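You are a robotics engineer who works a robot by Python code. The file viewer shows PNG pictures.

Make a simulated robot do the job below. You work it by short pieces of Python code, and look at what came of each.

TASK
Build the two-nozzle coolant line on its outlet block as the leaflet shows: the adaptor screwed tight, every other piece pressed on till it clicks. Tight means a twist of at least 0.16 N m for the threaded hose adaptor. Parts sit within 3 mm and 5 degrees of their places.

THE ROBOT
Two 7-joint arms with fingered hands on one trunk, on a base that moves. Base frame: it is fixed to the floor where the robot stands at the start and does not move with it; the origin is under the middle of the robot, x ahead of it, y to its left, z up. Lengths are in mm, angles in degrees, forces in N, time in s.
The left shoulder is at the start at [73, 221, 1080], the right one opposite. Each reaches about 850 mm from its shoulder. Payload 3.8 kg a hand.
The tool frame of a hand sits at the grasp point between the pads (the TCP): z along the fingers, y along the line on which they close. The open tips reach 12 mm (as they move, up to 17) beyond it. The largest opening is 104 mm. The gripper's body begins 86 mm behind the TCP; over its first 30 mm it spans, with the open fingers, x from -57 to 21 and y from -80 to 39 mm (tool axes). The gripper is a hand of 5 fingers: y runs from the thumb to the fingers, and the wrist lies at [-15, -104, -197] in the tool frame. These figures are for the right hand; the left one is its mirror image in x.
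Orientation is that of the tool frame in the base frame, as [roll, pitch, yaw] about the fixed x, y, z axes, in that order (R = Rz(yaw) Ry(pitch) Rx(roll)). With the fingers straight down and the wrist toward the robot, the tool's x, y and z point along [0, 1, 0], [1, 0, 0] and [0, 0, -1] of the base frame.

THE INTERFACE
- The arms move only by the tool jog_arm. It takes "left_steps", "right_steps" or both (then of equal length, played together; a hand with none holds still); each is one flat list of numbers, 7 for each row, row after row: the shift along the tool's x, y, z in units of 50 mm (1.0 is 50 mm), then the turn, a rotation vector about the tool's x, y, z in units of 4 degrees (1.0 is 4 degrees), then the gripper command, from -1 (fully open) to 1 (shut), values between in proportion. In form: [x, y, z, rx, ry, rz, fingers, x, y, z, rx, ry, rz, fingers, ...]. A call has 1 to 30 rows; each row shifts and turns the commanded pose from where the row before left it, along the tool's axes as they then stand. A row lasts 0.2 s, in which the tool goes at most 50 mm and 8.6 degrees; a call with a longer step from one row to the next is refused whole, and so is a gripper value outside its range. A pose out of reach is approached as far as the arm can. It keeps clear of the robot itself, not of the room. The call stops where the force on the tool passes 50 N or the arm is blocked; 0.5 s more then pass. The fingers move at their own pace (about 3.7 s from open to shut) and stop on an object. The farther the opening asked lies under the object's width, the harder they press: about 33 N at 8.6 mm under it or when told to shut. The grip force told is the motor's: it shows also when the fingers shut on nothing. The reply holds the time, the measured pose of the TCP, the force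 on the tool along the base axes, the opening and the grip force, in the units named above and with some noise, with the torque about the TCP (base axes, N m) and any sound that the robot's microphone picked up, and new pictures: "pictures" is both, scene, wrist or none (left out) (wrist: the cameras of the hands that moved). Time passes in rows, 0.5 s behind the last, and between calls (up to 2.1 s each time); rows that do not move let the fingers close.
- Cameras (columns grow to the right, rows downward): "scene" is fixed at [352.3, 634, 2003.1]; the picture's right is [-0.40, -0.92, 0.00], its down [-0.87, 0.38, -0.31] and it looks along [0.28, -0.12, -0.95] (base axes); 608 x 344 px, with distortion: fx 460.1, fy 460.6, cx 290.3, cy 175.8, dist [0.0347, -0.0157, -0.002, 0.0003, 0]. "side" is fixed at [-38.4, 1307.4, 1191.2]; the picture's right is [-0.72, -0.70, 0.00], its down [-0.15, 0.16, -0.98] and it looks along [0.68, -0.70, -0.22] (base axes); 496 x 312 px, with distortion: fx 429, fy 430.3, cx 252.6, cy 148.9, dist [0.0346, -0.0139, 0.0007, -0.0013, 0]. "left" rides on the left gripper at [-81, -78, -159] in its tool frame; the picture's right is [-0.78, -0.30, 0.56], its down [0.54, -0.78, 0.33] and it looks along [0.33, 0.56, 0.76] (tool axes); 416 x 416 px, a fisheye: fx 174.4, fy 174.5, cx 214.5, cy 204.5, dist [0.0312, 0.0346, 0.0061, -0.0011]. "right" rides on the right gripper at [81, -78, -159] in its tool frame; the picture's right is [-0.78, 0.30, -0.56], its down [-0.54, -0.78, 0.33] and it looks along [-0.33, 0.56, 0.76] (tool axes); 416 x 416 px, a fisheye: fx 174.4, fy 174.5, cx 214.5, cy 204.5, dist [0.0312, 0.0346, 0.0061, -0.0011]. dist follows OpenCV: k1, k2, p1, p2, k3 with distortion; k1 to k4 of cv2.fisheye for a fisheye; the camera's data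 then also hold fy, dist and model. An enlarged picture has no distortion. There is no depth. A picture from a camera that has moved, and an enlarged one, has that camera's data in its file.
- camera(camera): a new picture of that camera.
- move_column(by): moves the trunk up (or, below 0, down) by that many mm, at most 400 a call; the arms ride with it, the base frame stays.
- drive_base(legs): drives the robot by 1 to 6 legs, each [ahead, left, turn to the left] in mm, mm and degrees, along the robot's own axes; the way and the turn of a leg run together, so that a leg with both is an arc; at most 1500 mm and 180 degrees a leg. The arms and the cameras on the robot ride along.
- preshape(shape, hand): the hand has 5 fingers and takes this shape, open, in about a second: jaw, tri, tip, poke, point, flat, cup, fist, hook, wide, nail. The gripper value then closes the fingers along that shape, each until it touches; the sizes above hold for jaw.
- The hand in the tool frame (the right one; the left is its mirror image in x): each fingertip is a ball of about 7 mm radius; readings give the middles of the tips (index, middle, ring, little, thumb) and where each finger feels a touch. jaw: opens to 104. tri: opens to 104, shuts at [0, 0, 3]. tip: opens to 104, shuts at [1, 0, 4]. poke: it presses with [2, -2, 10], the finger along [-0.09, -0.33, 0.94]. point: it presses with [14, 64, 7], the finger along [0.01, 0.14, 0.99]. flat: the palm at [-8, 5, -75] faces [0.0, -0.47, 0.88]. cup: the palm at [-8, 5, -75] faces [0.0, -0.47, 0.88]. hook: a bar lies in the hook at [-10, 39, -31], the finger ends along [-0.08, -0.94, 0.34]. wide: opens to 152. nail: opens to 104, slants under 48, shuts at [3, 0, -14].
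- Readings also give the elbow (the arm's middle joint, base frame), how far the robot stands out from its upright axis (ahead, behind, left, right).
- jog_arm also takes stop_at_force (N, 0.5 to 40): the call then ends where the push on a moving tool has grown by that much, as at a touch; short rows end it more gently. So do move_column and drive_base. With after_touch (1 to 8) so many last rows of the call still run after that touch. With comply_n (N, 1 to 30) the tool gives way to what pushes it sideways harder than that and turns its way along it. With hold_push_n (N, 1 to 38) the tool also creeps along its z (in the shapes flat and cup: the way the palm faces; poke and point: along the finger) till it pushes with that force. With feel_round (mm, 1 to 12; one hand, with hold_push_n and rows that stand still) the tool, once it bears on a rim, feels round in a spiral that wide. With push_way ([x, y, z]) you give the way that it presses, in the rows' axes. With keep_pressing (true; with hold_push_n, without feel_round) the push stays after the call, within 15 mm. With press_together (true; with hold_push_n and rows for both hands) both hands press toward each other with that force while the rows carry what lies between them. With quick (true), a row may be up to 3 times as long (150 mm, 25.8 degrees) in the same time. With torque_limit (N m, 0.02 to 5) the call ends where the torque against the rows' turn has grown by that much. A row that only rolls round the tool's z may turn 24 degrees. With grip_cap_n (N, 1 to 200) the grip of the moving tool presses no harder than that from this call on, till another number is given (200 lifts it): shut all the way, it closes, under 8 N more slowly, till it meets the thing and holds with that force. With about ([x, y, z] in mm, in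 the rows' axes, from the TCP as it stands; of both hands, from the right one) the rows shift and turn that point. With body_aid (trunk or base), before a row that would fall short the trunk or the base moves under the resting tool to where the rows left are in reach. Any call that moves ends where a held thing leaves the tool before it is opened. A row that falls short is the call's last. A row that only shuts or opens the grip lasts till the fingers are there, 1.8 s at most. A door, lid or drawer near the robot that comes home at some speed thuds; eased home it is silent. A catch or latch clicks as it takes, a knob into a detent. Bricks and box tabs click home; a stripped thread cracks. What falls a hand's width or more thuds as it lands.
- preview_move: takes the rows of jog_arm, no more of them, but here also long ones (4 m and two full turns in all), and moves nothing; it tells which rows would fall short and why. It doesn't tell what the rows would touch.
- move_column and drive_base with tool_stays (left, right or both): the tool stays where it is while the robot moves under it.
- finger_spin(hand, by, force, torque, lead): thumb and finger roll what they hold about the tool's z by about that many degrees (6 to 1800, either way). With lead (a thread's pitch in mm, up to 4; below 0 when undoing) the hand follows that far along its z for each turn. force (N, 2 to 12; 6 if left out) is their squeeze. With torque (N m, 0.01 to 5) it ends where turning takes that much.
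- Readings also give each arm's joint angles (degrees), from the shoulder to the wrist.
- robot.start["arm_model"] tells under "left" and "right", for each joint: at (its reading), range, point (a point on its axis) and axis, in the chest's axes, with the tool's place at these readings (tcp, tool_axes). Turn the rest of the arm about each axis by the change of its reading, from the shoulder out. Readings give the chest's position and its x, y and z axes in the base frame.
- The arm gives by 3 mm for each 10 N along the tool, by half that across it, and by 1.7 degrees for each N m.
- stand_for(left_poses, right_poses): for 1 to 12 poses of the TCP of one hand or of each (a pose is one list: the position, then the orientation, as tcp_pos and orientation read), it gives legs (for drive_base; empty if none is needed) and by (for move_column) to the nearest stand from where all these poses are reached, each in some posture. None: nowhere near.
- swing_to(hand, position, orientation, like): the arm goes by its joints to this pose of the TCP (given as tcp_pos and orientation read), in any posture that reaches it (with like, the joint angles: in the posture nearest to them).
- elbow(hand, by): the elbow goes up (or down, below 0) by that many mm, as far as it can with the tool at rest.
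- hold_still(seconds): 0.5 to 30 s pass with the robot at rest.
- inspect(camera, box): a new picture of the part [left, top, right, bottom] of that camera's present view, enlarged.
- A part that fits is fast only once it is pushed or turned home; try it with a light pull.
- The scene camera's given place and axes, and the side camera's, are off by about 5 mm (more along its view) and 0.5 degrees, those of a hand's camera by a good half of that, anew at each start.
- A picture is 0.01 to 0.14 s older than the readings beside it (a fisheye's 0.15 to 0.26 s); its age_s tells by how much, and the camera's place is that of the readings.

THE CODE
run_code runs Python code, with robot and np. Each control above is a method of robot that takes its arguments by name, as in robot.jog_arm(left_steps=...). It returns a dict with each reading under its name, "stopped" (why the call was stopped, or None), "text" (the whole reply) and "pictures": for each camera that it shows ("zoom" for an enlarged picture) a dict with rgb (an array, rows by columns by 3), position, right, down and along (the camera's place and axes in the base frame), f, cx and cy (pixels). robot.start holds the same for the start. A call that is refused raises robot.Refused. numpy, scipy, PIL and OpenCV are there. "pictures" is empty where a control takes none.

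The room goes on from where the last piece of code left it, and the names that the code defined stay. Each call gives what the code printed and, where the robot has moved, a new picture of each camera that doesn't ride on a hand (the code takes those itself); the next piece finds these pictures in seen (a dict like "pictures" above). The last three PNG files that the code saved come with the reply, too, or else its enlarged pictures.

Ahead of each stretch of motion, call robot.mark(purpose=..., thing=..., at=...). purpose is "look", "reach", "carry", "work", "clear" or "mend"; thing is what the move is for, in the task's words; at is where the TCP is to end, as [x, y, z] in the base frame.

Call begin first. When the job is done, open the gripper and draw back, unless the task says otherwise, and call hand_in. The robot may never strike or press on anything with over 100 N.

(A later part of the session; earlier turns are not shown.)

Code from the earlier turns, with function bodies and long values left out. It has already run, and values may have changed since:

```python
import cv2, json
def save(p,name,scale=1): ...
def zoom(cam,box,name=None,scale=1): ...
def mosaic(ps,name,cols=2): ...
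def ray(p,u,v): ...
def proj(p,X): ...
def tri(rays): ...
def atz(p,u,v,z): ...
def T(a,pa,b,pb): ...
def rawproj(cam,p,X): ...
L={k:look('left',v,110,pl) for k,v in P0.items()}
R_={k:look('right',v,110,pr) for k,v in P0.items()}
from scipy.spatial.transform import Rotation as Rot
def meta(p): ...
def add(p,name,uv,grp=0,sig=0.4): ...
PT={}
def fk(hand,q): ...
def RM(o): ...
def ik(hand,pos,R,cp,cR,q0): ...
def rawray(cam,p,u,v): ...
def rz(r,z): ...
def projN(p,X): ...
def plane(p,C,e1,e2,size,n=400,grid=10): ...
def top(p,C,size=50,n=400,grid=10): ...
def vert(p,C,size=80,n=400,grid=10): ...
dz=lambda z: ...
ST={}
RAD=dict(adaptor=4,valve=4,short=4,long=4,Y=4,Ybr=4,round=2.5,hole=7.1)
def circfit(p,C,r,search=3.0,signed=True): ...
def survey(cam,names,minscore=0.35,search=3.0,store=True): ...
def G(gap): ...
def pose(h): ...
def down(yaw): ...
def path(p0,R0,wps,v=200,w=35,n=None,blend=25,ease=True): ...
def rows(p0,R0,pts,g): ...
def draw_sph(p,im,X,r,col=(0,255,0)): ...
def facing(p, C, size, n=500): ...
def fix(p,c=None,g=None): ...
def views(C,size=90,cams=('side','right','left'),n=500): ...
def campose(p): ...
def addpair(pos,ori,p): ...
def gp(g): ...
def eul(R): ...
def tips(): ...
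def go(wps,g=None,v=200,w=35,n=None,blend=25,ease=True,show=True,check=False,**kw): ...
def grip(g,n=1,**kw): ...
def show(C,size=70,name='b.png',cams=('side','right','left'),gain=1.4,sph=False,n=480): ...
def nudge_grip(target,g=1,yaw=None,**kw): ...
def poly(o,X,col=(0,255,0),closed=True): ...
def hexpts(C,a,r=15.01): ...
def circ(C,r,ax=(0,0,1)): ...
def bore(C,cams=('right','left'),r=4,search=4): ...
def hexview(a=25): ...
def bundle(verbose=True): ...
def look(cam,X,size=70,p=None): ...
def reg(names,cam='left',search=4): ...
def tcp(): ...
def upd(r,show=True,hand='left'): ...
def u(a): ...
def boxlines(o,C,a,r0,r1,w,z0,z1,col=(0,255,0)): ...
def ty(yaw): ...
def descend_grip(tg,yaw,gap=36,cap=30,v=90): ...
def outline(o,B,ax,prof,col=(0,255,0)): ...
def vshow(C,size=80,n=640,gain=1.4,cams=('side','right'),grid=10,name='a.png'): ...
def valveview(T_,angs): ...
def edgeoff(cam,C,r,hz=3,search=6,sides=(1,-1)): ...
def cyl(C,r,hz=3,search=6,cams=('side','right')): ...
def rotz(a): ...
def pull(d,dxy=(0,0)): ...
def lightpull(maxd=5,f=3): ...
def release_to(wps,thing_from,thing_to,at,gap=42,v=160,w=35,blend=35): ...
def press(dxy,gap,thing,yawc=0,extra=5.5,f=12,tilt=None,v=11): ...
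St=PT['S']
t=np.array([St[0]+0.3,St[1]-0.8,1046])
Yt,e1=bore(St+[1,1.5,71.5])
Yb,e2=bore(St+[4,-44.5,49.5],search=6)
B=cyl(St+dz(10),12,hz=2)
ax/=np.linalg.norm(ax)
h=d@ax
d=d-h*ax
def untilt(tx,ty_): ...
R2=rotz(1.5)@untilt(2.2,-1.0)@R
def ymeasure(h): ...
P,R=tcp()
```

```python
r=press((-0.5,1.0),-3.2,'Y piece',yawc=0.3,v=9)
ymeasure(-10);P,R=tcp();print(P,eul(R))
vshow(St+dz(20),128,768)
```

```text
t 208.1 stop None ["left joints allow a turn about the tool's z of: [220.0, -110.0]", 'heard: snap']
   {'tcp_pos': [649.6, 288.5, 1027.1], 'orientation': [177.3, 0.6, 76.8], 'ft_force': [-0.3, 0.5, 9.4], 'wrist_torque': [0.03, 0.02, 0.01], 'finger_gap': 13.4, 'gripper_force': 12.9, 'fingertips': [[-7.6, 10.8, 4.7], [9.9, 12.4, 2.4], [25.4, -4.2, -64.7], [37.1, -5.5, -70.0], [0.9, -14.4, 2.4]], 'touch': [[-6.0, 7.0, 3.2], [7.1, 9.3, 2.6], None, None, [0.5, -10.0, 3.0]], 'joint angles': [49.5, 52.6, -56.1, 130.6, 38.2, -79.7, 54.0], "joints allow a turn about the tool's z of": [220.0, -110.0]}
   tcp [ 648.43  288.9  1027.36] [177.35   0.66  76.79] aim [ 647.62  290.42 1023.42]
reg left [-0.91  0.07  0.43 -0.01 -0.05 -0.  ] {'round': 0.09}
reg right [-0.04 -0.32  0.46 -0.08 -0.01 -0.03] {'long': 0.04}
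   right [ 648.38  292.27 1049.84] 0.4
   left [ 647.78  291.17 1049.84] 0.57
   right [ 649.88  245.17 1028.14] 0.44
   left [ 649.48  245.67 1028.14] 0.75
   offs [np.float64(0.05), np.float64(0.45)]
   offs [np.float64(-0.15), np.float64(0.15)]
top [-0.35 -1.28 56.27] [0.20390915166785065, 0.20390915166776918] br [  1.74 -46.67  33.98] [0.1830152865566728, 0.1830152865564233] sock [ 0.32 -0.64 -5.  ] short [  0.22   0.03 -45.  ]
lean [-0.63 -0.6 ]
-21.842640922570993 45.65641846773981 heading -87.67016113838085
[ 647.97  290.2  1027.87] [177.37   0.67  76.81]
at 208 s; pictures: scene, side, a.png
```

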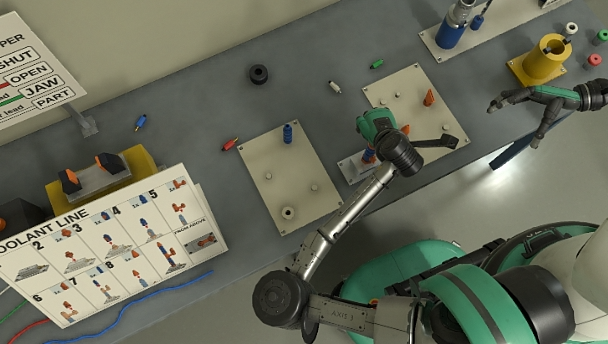

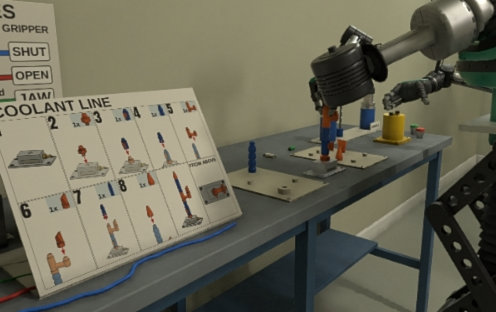

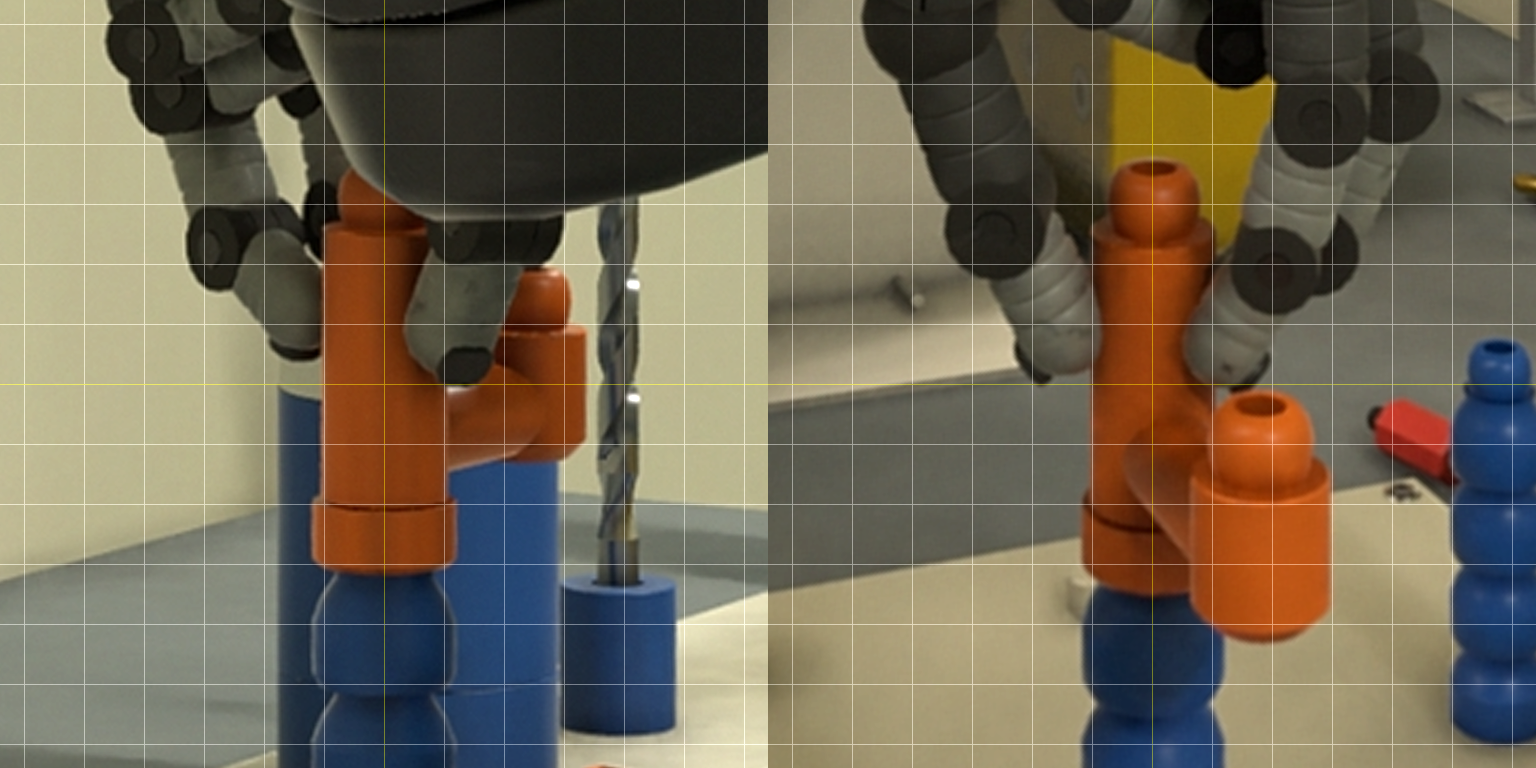

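```python
r=lightpull(8.5,11.5)
PT['YT']=St+dz(56);RAD['YT']=4;PT['YB']=St+[1.9,-45.9,34.2];RAD['YB']=4
F=PT['flat'];p=look('scene',F-dz(15),80)
V=[top(p,F,60,480,5),facing(look('side',F-dz(22),80),F-dz(22),70,480),facing(look('right',F-dz(22),100),F-dz(22),70,480),facing(look('left',F-dz(22),100),F-dz(22),70,480),facing(R_['flat'],F-dz(22),70,480),facing(L['flat'],F-dz(22),70,480)]
mosaic(V,'b.png',3)
P,R=tcp();tg=F-dz(14.5)
pts=path(P,R,[([P[0],P[1],1090],70),([tg[0],tg[1],1040],-11.6),(tg,-11.6)],v=160)
print(len(pts),robot.preview_move(left_steps=rows(P,R,pts,G(40)))['text'])
print(robot.stand_for(left_poses=[list(map(float,tg))+[180,0,-11.6],[650,246,1048,180,0,3],[788,452,924,180,0,50],[648,292,1125,180,0,50],[687,157,877,180,0,90],[648,292,1160,180,0,70]])['text'])
print(ST['chest position'],ST['robot x, y, heading'])
```

```text
t 209.8 stop None ["left joints allow a turn about the tool's z of: [220.0, -110.0]"]
   {'tcp_pos': [648.2, 289.8, 1030.6], 'orientation': [177.8, 0.7, 76.8], 'ft_force': [-0.4, -0.3, -4.6], 'wrist_torque': [-0.01, 0.02, 0.02], 'finger_gap': 13.9, 'gripper_force': 12.9, 'fingertips': [[-8.6, 11.0, 4.2], [9.9, 12.4, 2.4], [25.4, -4.2, -64.7], [37.1, -5.5, -70.0], [1.4, -15.2, 2.2]], 'touch': [[-6.6, 7.7, 4.8], [6.7, 9.0, 3.9], None, None, [0.8, -10.0, 2.8]], 'joint angles': [49.8, 52.6, -55.8, 130.6, 39.0, -80.2, 53.7], "joints allow a turn about the tool's z of": [220.0, -110.0]}
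21 every row is in reach
left fingertips at the last pose, as now bent (base frame): [[727.0, 51.0, 883.0], [744.0, 46.0, 884.0], [763.0, 59.0, 952.0], [775.0, 59.0, 957.0], [742.0, 75.0, 885.0]]
legs: [[75.0, 0.0, 0.0]]
by: -100.0
[199.7, 181.4, 1272.8] [220.6, 181.4, 0.2]
at 210 s; pictures: scene, side, b.png
```

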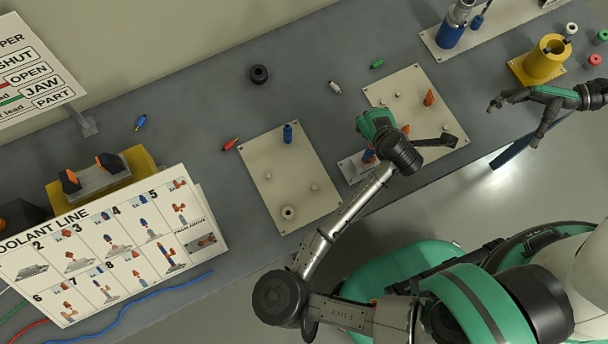

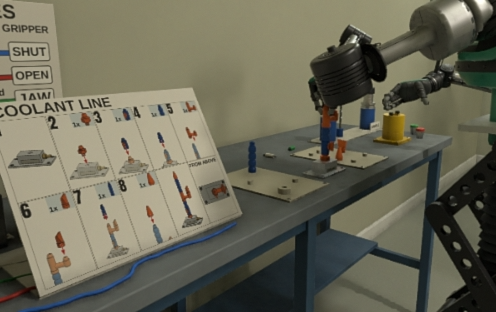

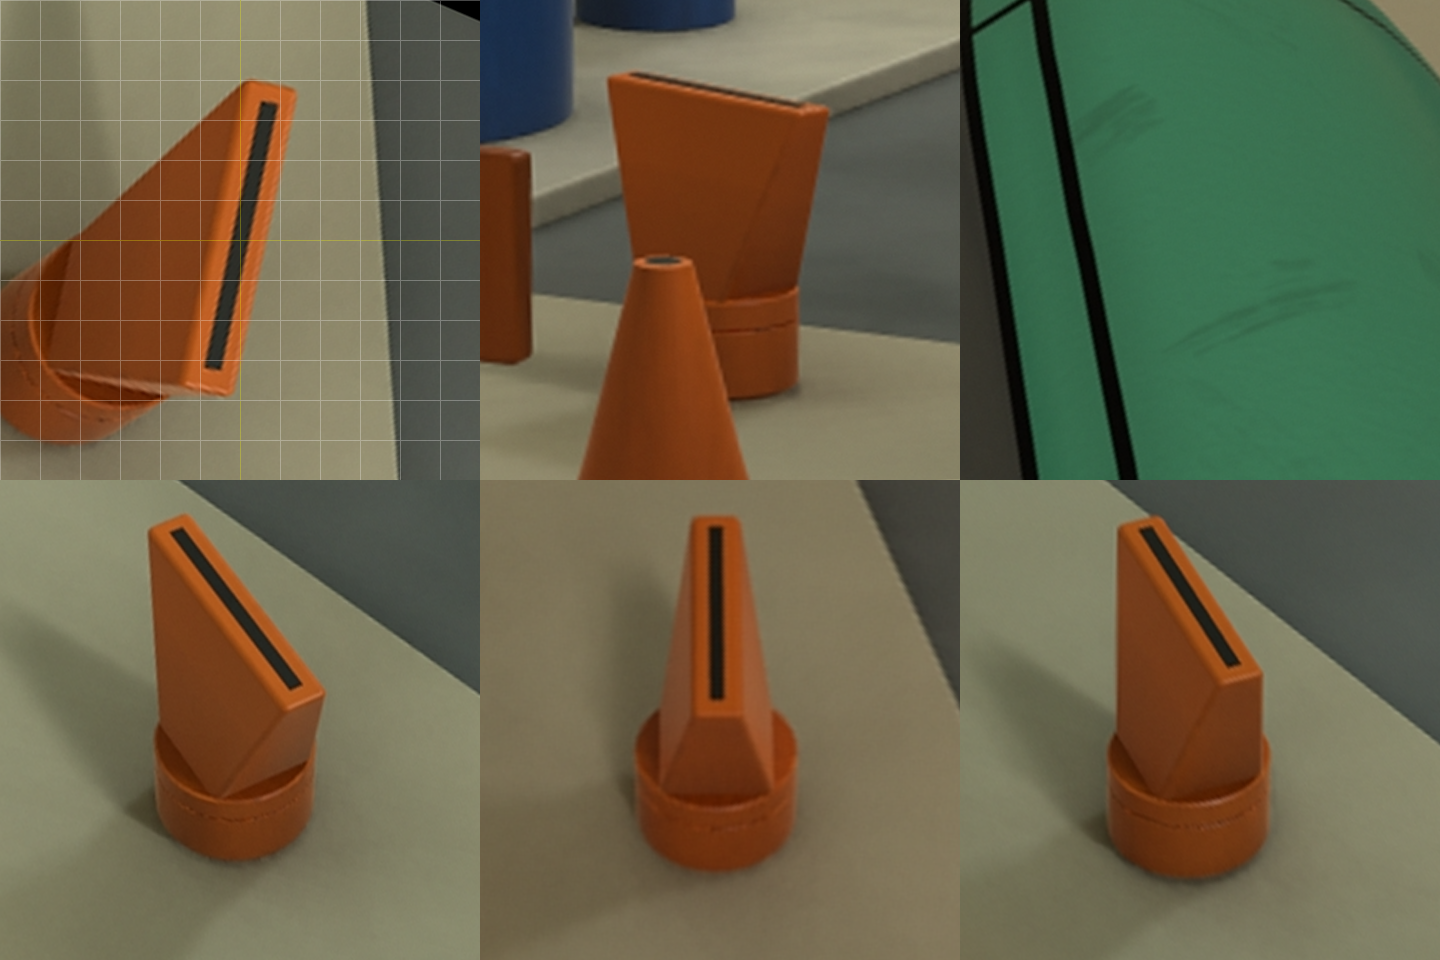

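```python
cp=np.array(ST['chest position']);cR=np.array(ST['chest axes']).T
def segd(a,b,c,d):
    s=np.linspace(0,1,60)[:,None];X=a+(b-a)*s;Y=c+(d-c)*s;return np.linalg.norm(X[:,None]-Y[None],axis=2).min()
for ps in [[738,60,887,180,0,-11.6],[650,246,1048,180,0,3],[788,452,924,180,0,50],[648,292,1125,180,0,50],[687,157,877,180,0,90],[687,157,877,180,0,100],[687,157,877,180,0,80],[648,292,1160,180,0,70],[648,292,1160,180,0,50]]:
    q,e,m,el=ik('left',ps[:3],RM(ps[3:]),cp,cR,np.array([55,20,-60,80,40,-65,30.]))
    w_=np.array(ps[:3])+RM(ps[3:])@[15,-104,-197]
    print(ps,repr(robot.stand_for(left_poses=[ps])['text']),q.round(0),round(e,1),el.round(0),w_.round(0),'col',round(segd(el,w_,np.array([648,292,900.]),np.array([648,292,1131.]))),'br',round(segd(el,w_,np.array([631,246,1062.]),np.array([670,247,1062.]))))
```

```text
[738, 60, 887, 180, 0, -11.6] 'legs: [[150.0, 0.0, 0.0]]\nby: 0.0' [ 70.  -9. -79.  28. 104. -64. -77.] 0.0 [ 505.  329. 1169.] [ 774.  159. 1084.] col 45 br 59
[650, 246, 1048, 180, 0, 3] 'legs: []\nby: 0.0' [ 71.  48. -69. 105.  98. -67. -35.] 0.0 [ 447.  599. 1203.] [ 660.  351. 1245.] col 129 br 210
[788, 452, 924, 180, 0, 50] 'legs: []\nby: -100.0' [ 34.  36. -21.  79.  61. -69. -32.] 0.0 [ 393.  566. 1082.] [ 718.  530. 1121.] col 245 br 292
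[648, 292, 1125, 180, 0, 50] 'legs: []\nby: 0.0' [ 71.  58. -58. 124.  74. -73.  23.] 0.0 [ 410.  636. 1224.] [ 578.  370. 1322.] col 218 br 293
[687, 157, 877, 180, 0, 90] 'legs: []\nby: 0.0' [ 59.  21. -86.  96.  22. -77.  81.] 0.0 [ 477.  481. 1118.] [ 583.  172. 1074.] col 100 br 72
[687, 157, 877, 180, 0, 100] 'legs: []\nby: 0.0' [ 53.  17. -80.  94.  16. -86.  85.] 0.0 [ 466.  461. 1094.] [ 582.  154. 1074.] col 111 br 80
[687, 157, 877, 180, 0, 80] 'legs: []\nby: 0.0' [ 54.  24. -81.  98.  21. -72.  68.] 0.0 [ 463.  494. 1104.] [ 587.  190. 1074.] col 95 br 64
[648, 292, 1160, 180, 0, 70] 'legs: []\nby: 0.0' [ 84.  56. -66. 127.  69. -83.  49.] 0.0 [ 426.  628. 1258.] [ 555.  342. 1357.] col 249 br 319
[648, 292, 1160, 180, 0, 50] 'legs: []\nby: 0.0' [ 73.  56. -54. 123.  78. -79.  23.] 0.0 [ 420.  630. 1229.] [ 578.  370. 1357.] col 249 br 324
at 210 s; pictures: scene, side
```

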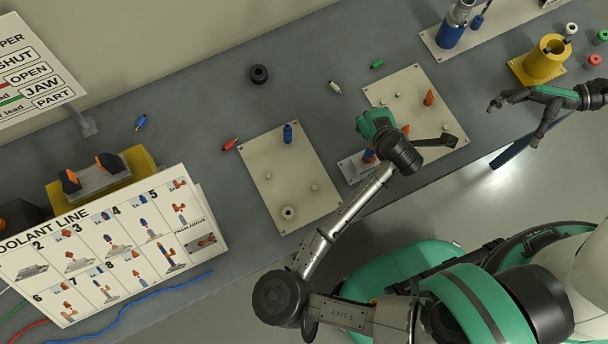

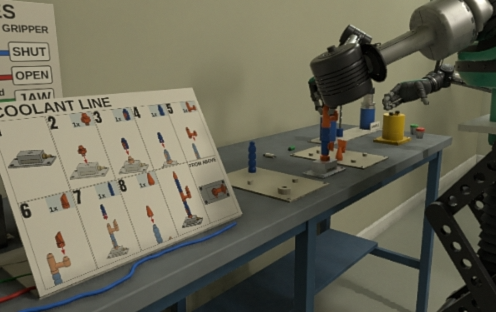

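```python
P,R=tcp();F=PT['flat']+[0.4,-0.15,0];tg=F-dz(12)
release_to([([P[0],P[1],1092],72),([tg[0],tg[1],1050],-11.6),([tg[0],tg[1],918],-11.6)],'Y piece','flat nozzle',tg,gap=38,v=170,w=38)
reg(['YT','YB','round','long']);P,R=tcp();print(P,eul(R),tg,ST['left_elbow'],ST['chest position'])
show(F,90,sph=True,cams=('side','scene','left'));
mosaic([top(look('left',F,80),F,60,480,5)],'a.png',1)
```

```text
released 38.0 [0.8, -0.4, 0.0]
t 216.0 stop None ["left joints allow a turn about the tool's z of: [10.0, -150.0]"]
   {'tcp_pos': [737.9, 59.1, 919.4], 'orientation': [-179.9, 0.1, -11.7], 'ft_force': [-0.7, 0.8, -0.4], 'wrist_torque': [0.0, 0.01, -0.03], 'finger_gap': 38.1, 'gripper_force': 0.0, 'fingertips': [[-9.5, 26.1, 4.2], [7.9, 25.7, 4.3], [24.7, -6.9, -54.3], [37.4, -9.3, -62.0], [0.1, -26.7, 3.9]], 'joint angles': [71.9, -4.1, -78.9, 37.6, 102.9, -65.7, -70.5], "joints allow a turn about the tool's z of": [10.0, -150.0]}
reg left [ 0.47  1.3  -0.93 -0.04  0.02  0.01] {'round': 0.14}
[737.69  60.77 920.06] [-179.97    0.01  -11.74] [738.32  60.31 887.52] [511.1, 353.4, 1176.1] [200.7, 180.0, 1271.0]
at 216 s; pictures: scene, side, b.png, a.png
```

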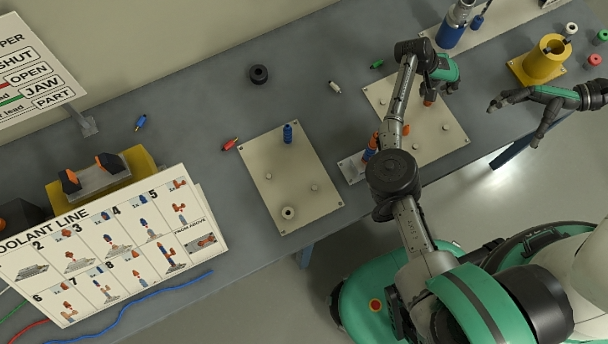

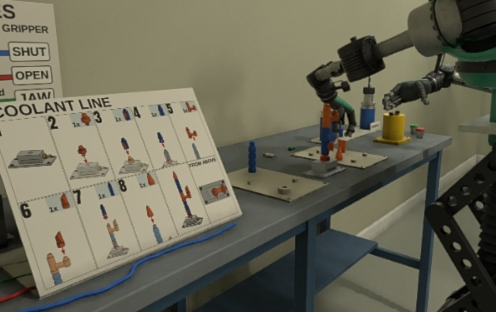

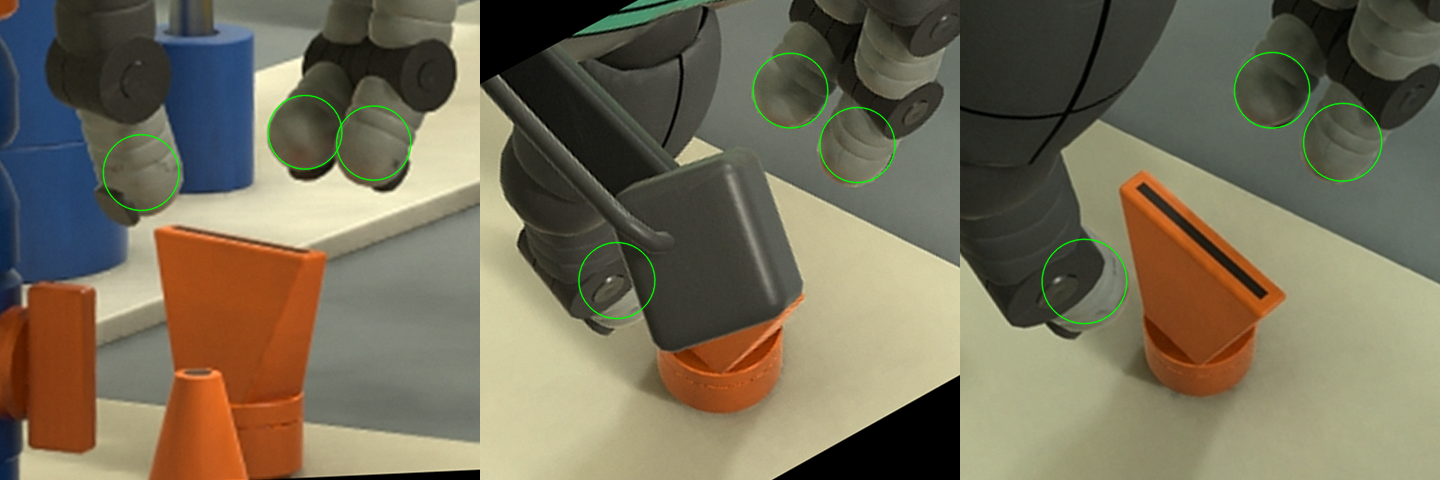

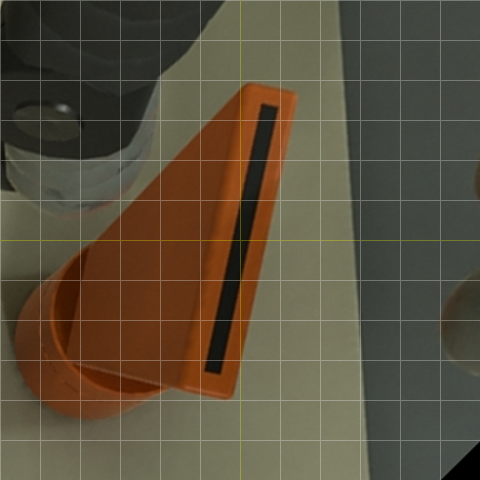

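```python
descend_grip(tg+0.4*ty(-11.8),-11.8,gap=24,cap=13)
reg(['YT','YB','round','long']);P,R=tcp();print(P,eul(R),ST['left_elbow'],ST['chest position'])
show(F-dz(20),80,sph=True,cams=('side','scene','left'));
```

```text
t 218.8 stop None ["left joints allow a turn about the tool's z of: [0.0, -40.0]"]
   {'tcp_pos': [739.5, 59.7, 887.7], 'orientation': [-179.9, 0.0, -11.7], 'ft_force': [1.1, 0.1, -0.3], 'mean force': [-0.02, -0.06, 0.1], 'wrist_torque': [-0.01, -0.04, 0.01], 'finger_gap': 8.4, 'gripper_force': 13.3, 'fingertips': [[-9.0, 8.7, 4.5], [8.8, 10.8, 4.5], [24.3, -6.6, -61.6], [35.7, -7.2, -66.9], [-0.1, -11.9, 2.7]], 'touch': [[-8.5, 4.3, 3.8], [8.7, 6.0, 4.2], None, None, [-0.4, -7.6, 3.4]], 'joint angles': [70.8, -8.7, -82.4, 27.6, 107.8, -63.9, -77.4], "joints allow a turn about the tool's z of": [0.0, -40.0]}
reg left [ 1.43 -0.56 -0.43  0.01  0.03 -0.02] {'round': 0.13}
[738.92  60.72 888.65] [-179.92    0.04  -11.66] [507.3, 326.5, 1171.6] [200.3, 180.6, 1272.7]
at 219 s; pictures: scene, side, b.png
```

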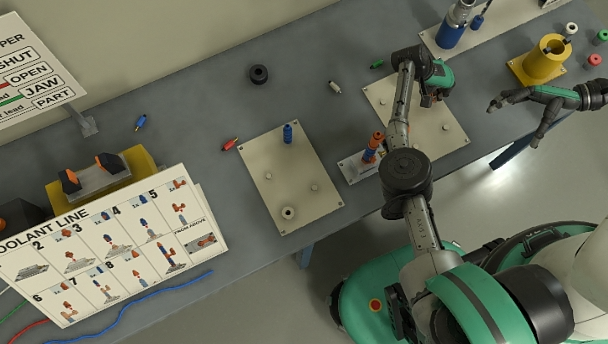

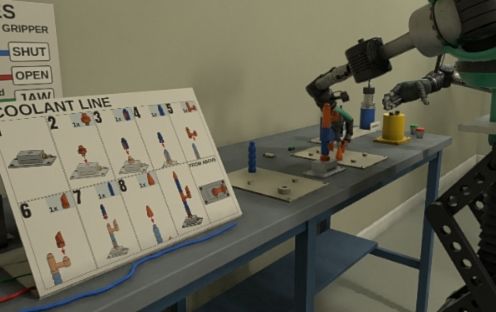

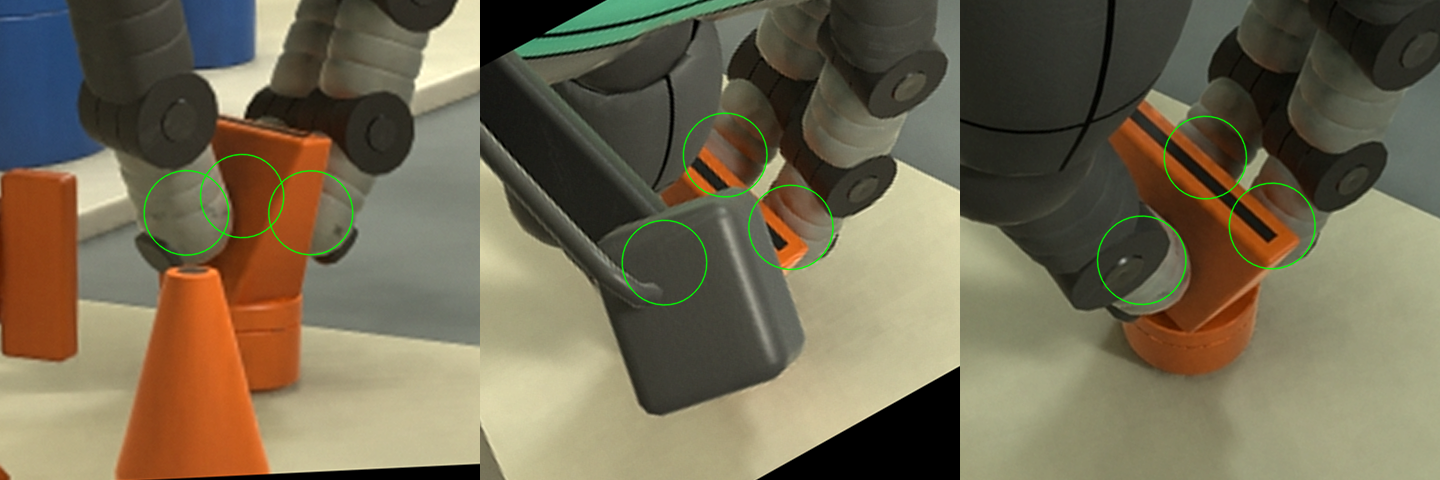

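```python
def slot(C,cam='left'):
    o=top(look(cam,C,70),C,50,500,0);im=o['rgb'].astype(int)
    org=((im[...,0]>1.5*im[...,1])&(im[...,0]>2*im[...,2])&(im[...,0]>50)).astype(np.uint8)
    closed=cv2.morphologyEx(org,cv2.MORPH_CLOSE,np.ones((1,35),np.uint8))
    m=((closed>0)&(org==0)&(im.max(2)<75)).astype(np.uint8)
    n,lab,stt,_=cv2.connectedComponentsWithStats(m);k=1+stt[1:,4].argmax();ys,xs=np.nonzero(lab==k)
    yy=np.arange(ys.min()+15,ys.max()-8);xx=np.array([xs[ys==y].mean() for y in yy]);a,b=np.polyfit(yy,xx,1)
    hd=np.degrees(np.arctan(a));cv2.line(o['rgb'],(int(b),0),(int(b+a*499),499),(0,255,0),1)
    print('slot heading',round(hd,2),'len',len(yy)/10,'near end x',(249.5-ys.max())/10,'y at mid',(249.5-(b+a*249.5))/10)
    return hd,o
hd,o=slot(F)
assert -22<hd<-5
yw=-11.66+(3.8-hd);YB=PT['YB'];t=np.array([YB[0]+0.6,YB[1]-0.3,1067.])
robot.mark(purpose='carry',thing='flat nozzle',at=[float(t[0]),float(t[1]),1050.5])
go([([P[0],P[1],950],None),([705,130,1085],yw-4),([t[0],t[1],1087],yw),(t,yw)],v=140,blend=30,check=True)
reg(['YT','round','long']);reg(['long','YB'],'right');P,R=tcp();print(P,eul(R))
hd,o2=slot(YB+dz(50));mosaic([o,o2],'c.png')
B=cyl(YB+dz(11),12);print('socket',B-YB,'branch',cyl(YB-dz(20),10.5)-YB)
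vshow(YB+dz(20),96,768);show(YB+dz(25),100);
```

```text
slot heading -14.66 len 29.0 near end x -16.55 y at mid 1.084724825544282
t 222.6 stop None ["left joints allow a turn about the tool's z of: [150.0, -180.0]"]
   {'tcp_pos': [648.7, 244.8, 1065.3], 'orientation': [179.9, -0.3, 6.8], 'ft_force': [0.5, 0.0, -0.8], 'wrist_torque': [0.02, 0.02, 0.02], 'finger_gap': 8.4, 'gripper_force': 13.3, 'fingertips': [[-9.0, 8.7, 4.5], [8.8, 10.8, 4.5], [26.0, -5.3, -65.0], [36.7, -5.3, -69.1], [-0.1, -11.9, 2.7]], 'touch': [[-8.7, 4.3, 5.2], [9.0, 6.2, 4.4], None, None, [-0.7, -7.4, 3.9]], 'joint angles': [83.4, 50.5, -81.2, 107.8, 103.1, -60.7, -30.6], "joints allow a turn about the tool's z of": [150.0, -180.0]}
   tcp [ 649.12  245.61 1065.07] [179.93  -0.25   6.84] aim [ 650.68  246.17 1067.  ]
reg left [-0.05 -0.13  0.06  0.12  0.07  0.26] {'YT': 0.21, 'round': 0.3, 'long': 0.35}
reg right [ 0.37 -0.43  0.51 -0.07  0.04 -0.01] {'long': 0.04}
[ 649.34  245.92 1064.91] [179.99  -0.26   6.6 ]
slot heading 3.32 len 28.8 near end x -19.65 y at mid 1.2406551997891397
   offs [np.float64(0.55), np.float64(-2.05)]
   offs [np.float64(-0.15), np.float64(-0.35)]
socket [-1.77  1.25 11.  ] branch [ -0.23   0.53 -20.  ]
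at 223 s; pictures: scene, side, c.png, a.png, b.png
```

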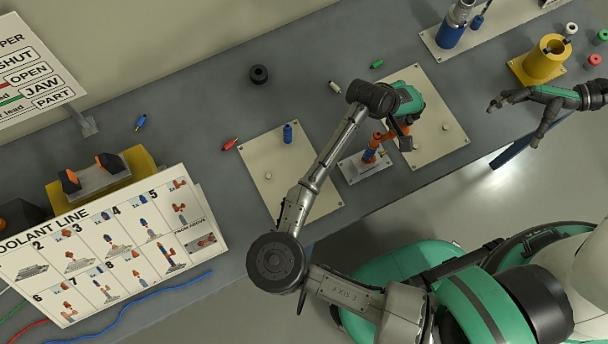

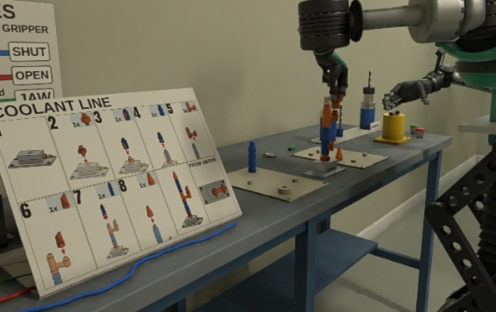

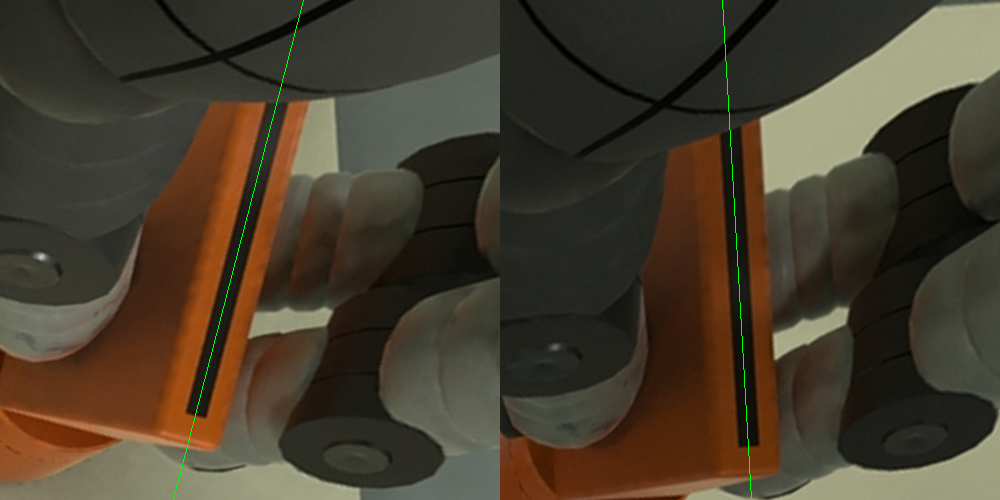

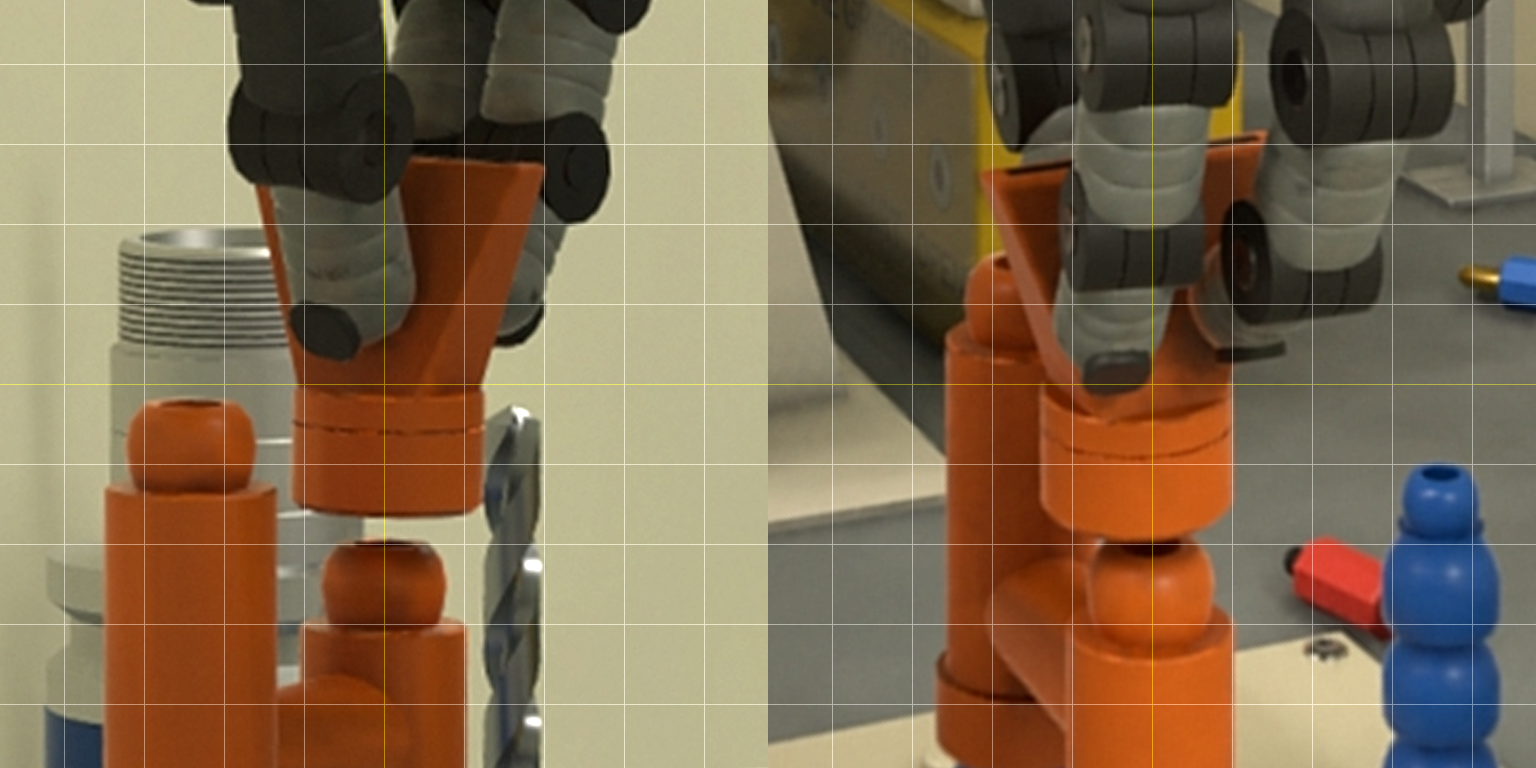

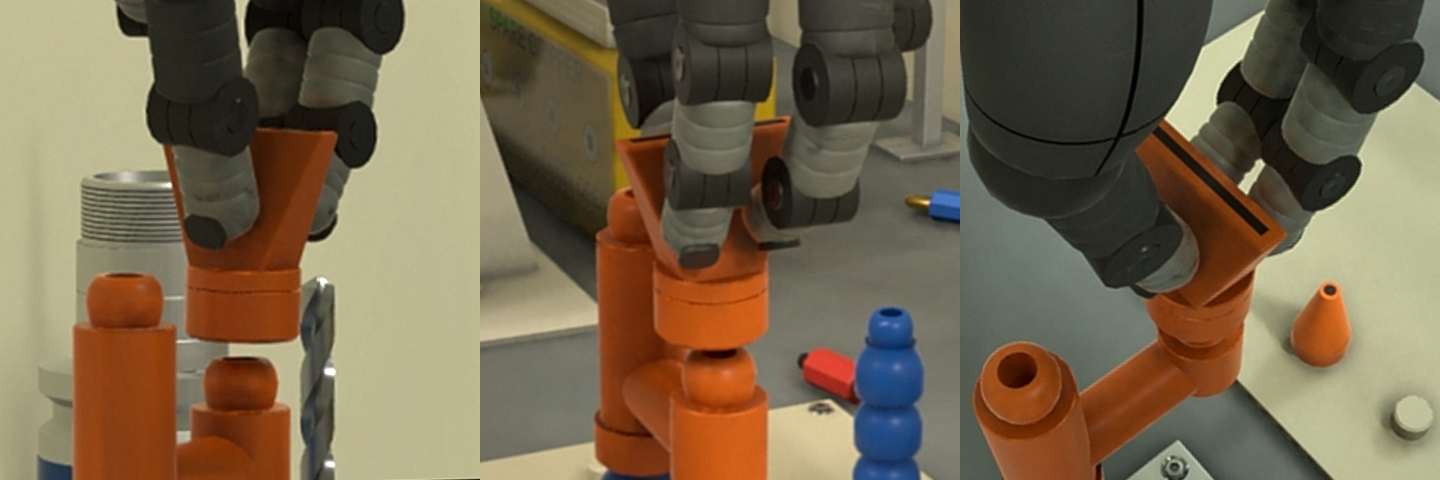

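```python
R2=untilt(-1.5,0.2)@R
go([(P+[2.2,-0.9,-2.5],R2),(P+[2.2,-0.9,-9.5],R2)],v=10,w=8,ease=False,blend=0.5,stop_at_force=4)
reg(['round','long']);reg(['long'],'right');P,R=tcp();print(P,eul(R))
hd,o2=slot(YB+dz(40))
B=cyl(YB+dz(1),12);print('socket',B-YB,'branch',cyl(YB-dz(20),10.5)-YB)
vshow(YB+dz(10),96,768)
```

```text
t 224.1 stop None ["left joints allow a turn about the tool's z of: [150.0, -210.0]"]
   {'tcp_pos': [652.2, 244.8, 1057.5], 'orientation': [-179.9, 1.3, 7.0], 'ft_force': [-0.3, -1.1, 2.5], 'wrist_torque': [-0.04, -0.01, 0.02], 'finger_gap': 8.5, 'gripper_force': 12.3, 'fingertips': [[-9.0, 8.7, 4.5], [8.8, 10.8, 4.5], [26.0, -5.3, -65.0], [36.7, -5.3, -69.1], [-0.1, -11.9, 2.7]], 'touch': [[-8.8, 5.3, 5.3], [8.6, 5.9, 4.4], None, None, [-1.4, -7.5, 3.5]], 'joint angles': [82.5, 49.6, -81.3, 106.0, 103.7, -61.0, -31.3], "joints allow a turn about the tool's z of": [150.0, -210.0]}
   tcp [ 651.7   245.59 1057.43] [-179.9     1.23    7.01] aim [ 651.54  245.02 1055.41]
reg left [-0.75 -0.56  0.12  0.04 -0.01  0.06] {'round': 0.07, 'long': 0.12}
reg right [ 0.33 -0.43  0.5  -0.07  0.03 -0.02] {'long': 0.0}
[ 651.63  245.57 1057.93] [-179.91    1.12    6.95]
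slot heading 4.64 len 28.6 near end x -15.05 y at mid -0.5548027646294657
   offs [np.float64(-0.05), np.float64(0.05)]
   offs [np.float64(-0.15), np.float64(-0.05)]
socket [ 0.07 -0.1   1.  ] branch [  0.09   0.23 -20.  ]
at 224 s; pictures: scene, side, a.png
```

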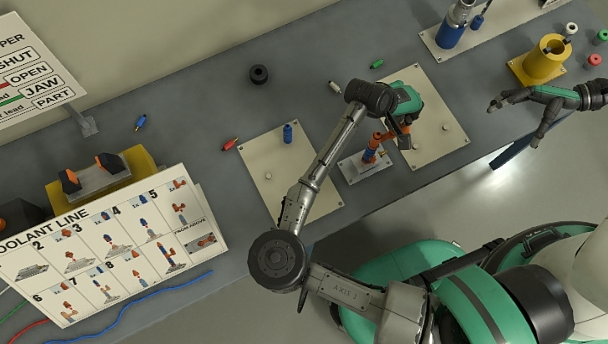

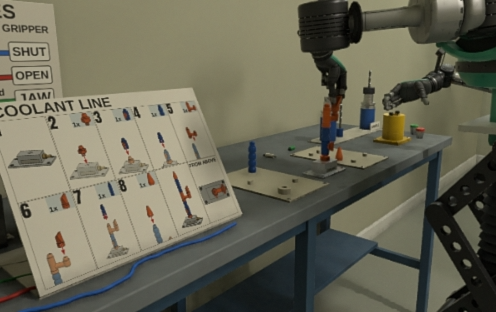

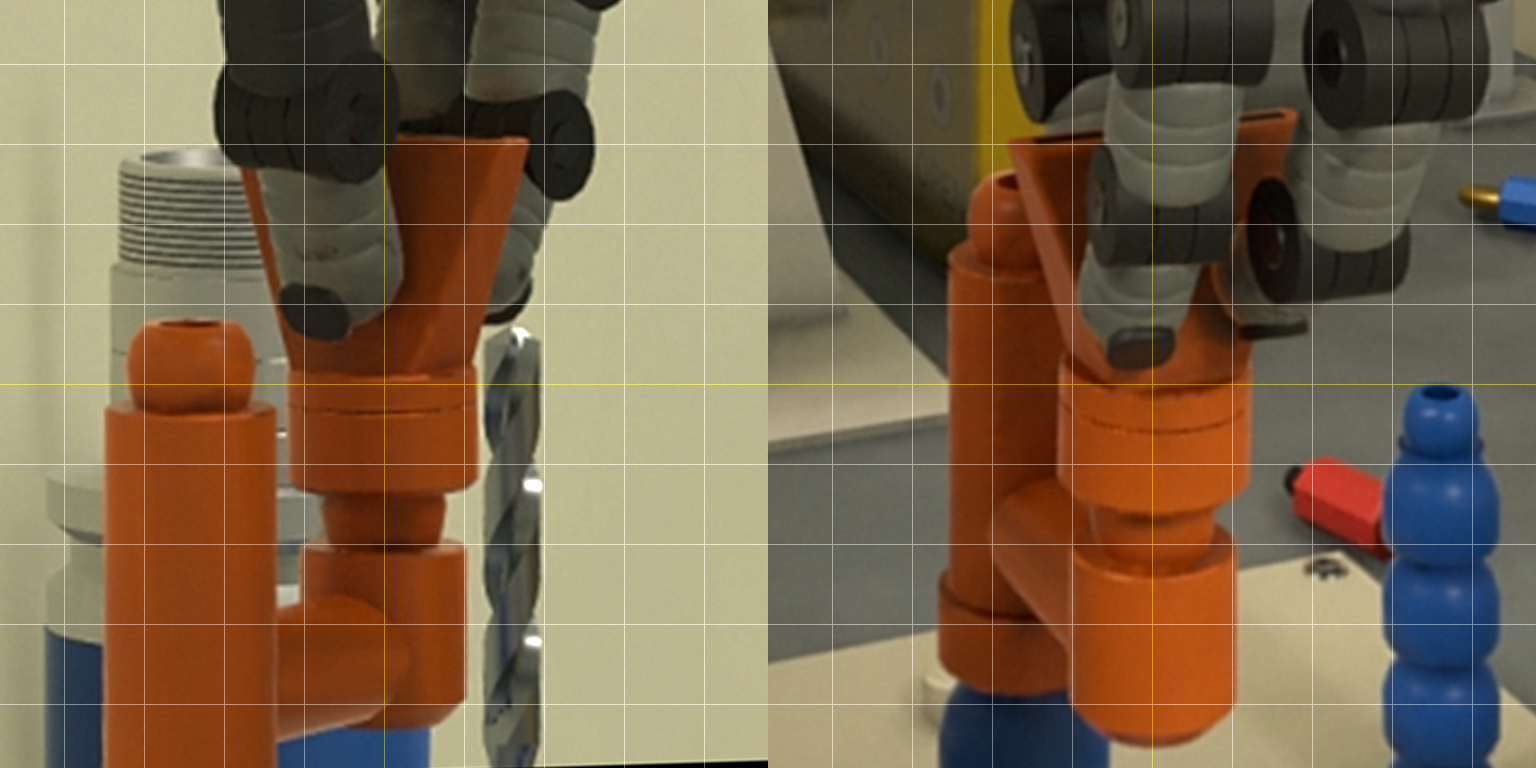

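```python
r=press((0,0.1),-2.3,'flat nozzle',yawc=-1.0,extra=1.2,f=7,v=7)
reg(['round','long']);reg(['long'],'right');P,R=tcp();print(P,eul(R))
hd,o2=slot(YB+dz(34))
vshow(YB+dz(-15),128,768)
```

```text
t 225.9 stop stopped in row 7 (left hand): the force on the tool changed by as much as was asked; the commanded pose now lies on the row's line, as far along as the tool got ["left joints allow a turn about the tool's z of: [150.0, -210.0]", "stopped in row 7 (left hand): the force on the tool changed by as much as was asked; the commanded pose now lies on the row's line, as far along as the tool got"]
   {'tcp_pos': [652.7, 244.0, 1053.8], 'orientation': [180.0, 1.2, 6.0], 'ft_force': [-1.0, -0.5, 2.1], 'wrist_torque': [-0.02, 0.05, -0.02], 'finger_gap': 8.4, 'gripper_force': 13.0, 'fingertips': [[-9.0, 8.7, 4.5], [9.0, 10.0, 3.2], [24.6, -5.2, -65.4], [36.7, -5.3, -69.1], [-0.1, -11.9, 2.7]], 'touch': [[-9.3, 4.9, 5.2], [8.2, 6.1, 4.3], None, None, [-1.3, -7.6, 3.2]], 'joint angles': [81.9, 49.2, -81.0, 105.2, 104.1, -61.4, -32.8], "joints allow a turn about the tool's z of": [150.0, -210.0]}
   tcp [ 652.88  244.9  1054.48] [-179.99    1.21    6.03] aim [ 651.63  245.67 1049.03]
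reg left [ 0.04 -0.02  0.27  0.01  0.02  0.03] {'round': 0.06, 'long': 0.07}
reg right [ 0.3  -0.36  0.52 -0.07  0.03 -0.02] {'long': 0.01}
[ 653.07  245.61 1054.93] [-179.97    1.23    6.03]
slot heading 4.76 len 28.4 near end x -11.45 y at mid -1.8817835289587663
at 226 s; pictures: scene, side, a.png
```

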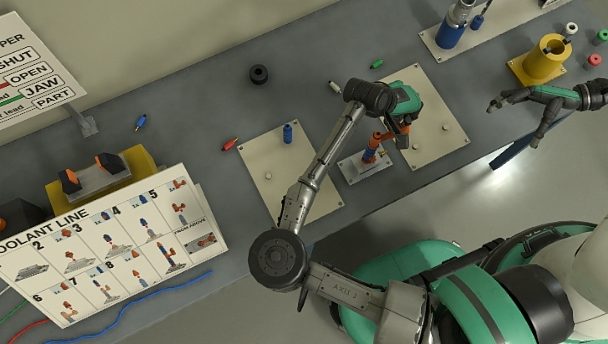

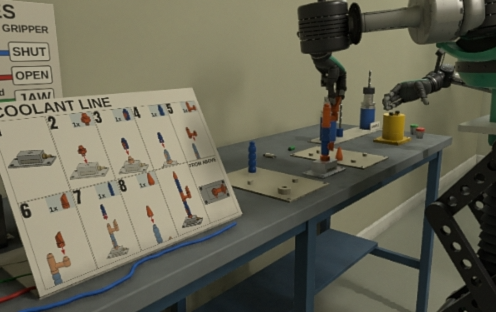

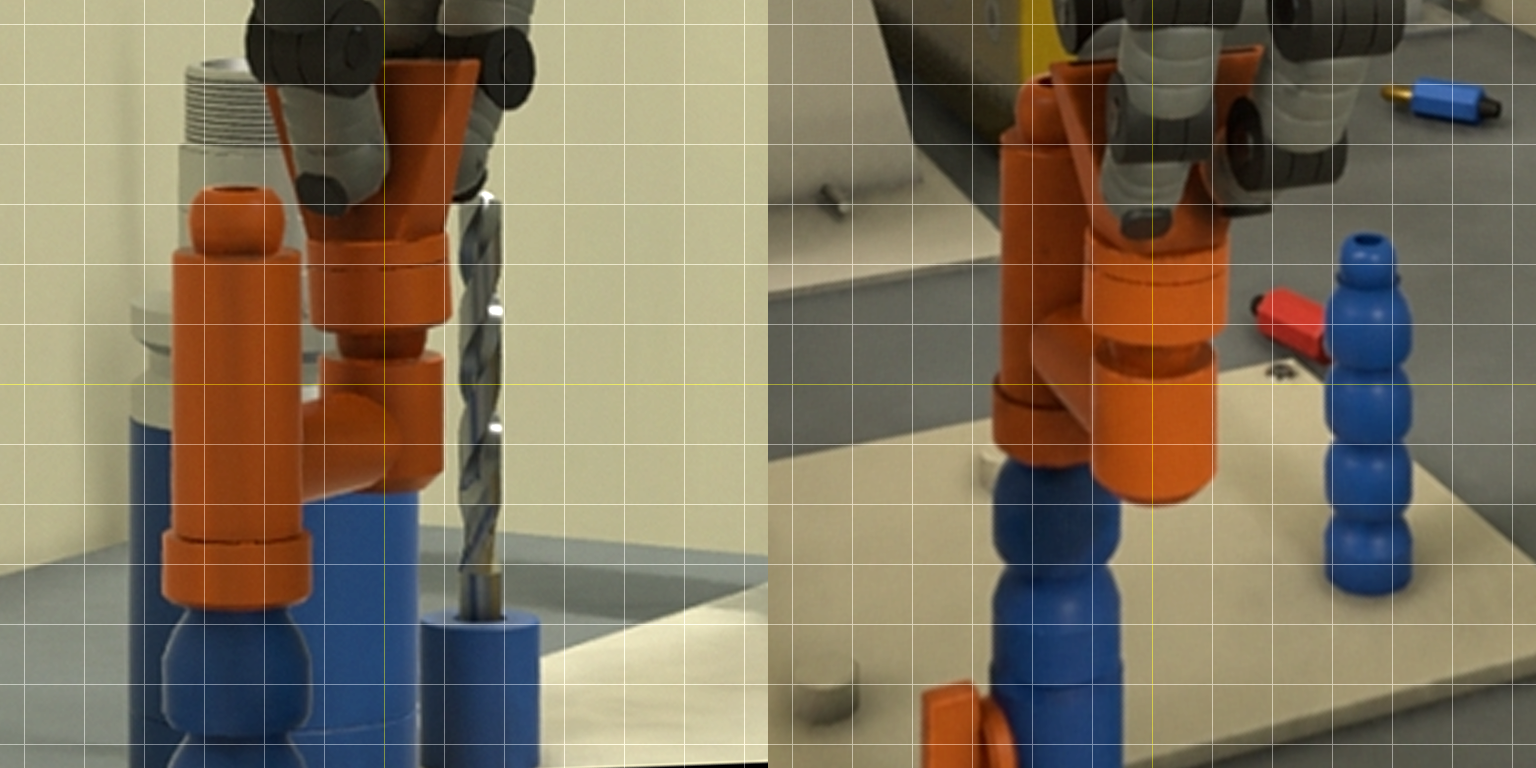

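```python
r=press((-1.3,0.1),-5,'flat nozzle',yawc=-0.4,extra=4,f=12.5,v=7)
reg(['round','long']);reg(['long'],'right');P,R=tcp();print(P,eul(R))
hd,o2=slot(YB+dz(34))
vshow(YB+dz(-15),128,768)
```

```text
t 227.6 stop None ["left joints allow a turn about the tool's z of: [150.0, -210.0]"]
   {'tcp_pos': [650.3, 243.6, 1051.9], 'orientation': [-179.9, 0.9, 5.6], 'ft_force': [0.2, -1.2, 13.6], 'wrist_torque': [-0.05, 0.02, -0.01], 'finger_gap': 8.5, 'gripper_force': 13.2, 'fingertips': [[-8.4, 8.5, 4.0], [8.3, 10.3, 2.6], [24.9, -4.0, -65.1], [36.7, -5.3, -69.1], [-0.1, -11.9, 2.7]], 'touch': [[-7.6, 4.4, 5.5], [9.2, 4.8, 4.5], None, None, [-0.6, -7.7, 2.7]], 'joint angles': [81.5, 49.1, -81.0, 105.5, 103.6, -61.2, -33.1], "joints allow a turn about the tool's z of": [150.0, -210.0]}
   tcp [ 650.39  243.97 1052.61] [-179.92    0.92    5.59] aim [ 651.77  245.71 1045.93]
reg left [ 0.36  0.16  0.18 -0.    0.01 -0.02] {'round': 0.03, 'long': 0.04}
reg right [ 0.   -0.35  0.46 -0.07 -0.01 -0.03] {'long': 0.03}
[ 650.28  244.48 1052.89] [-179.94    0.96    5.59]
slot heading 3.11 len 28.8 near end x -15.65 y at mid -2.2532980480570926
at 228 s; pictures: scene, side, a.png
```

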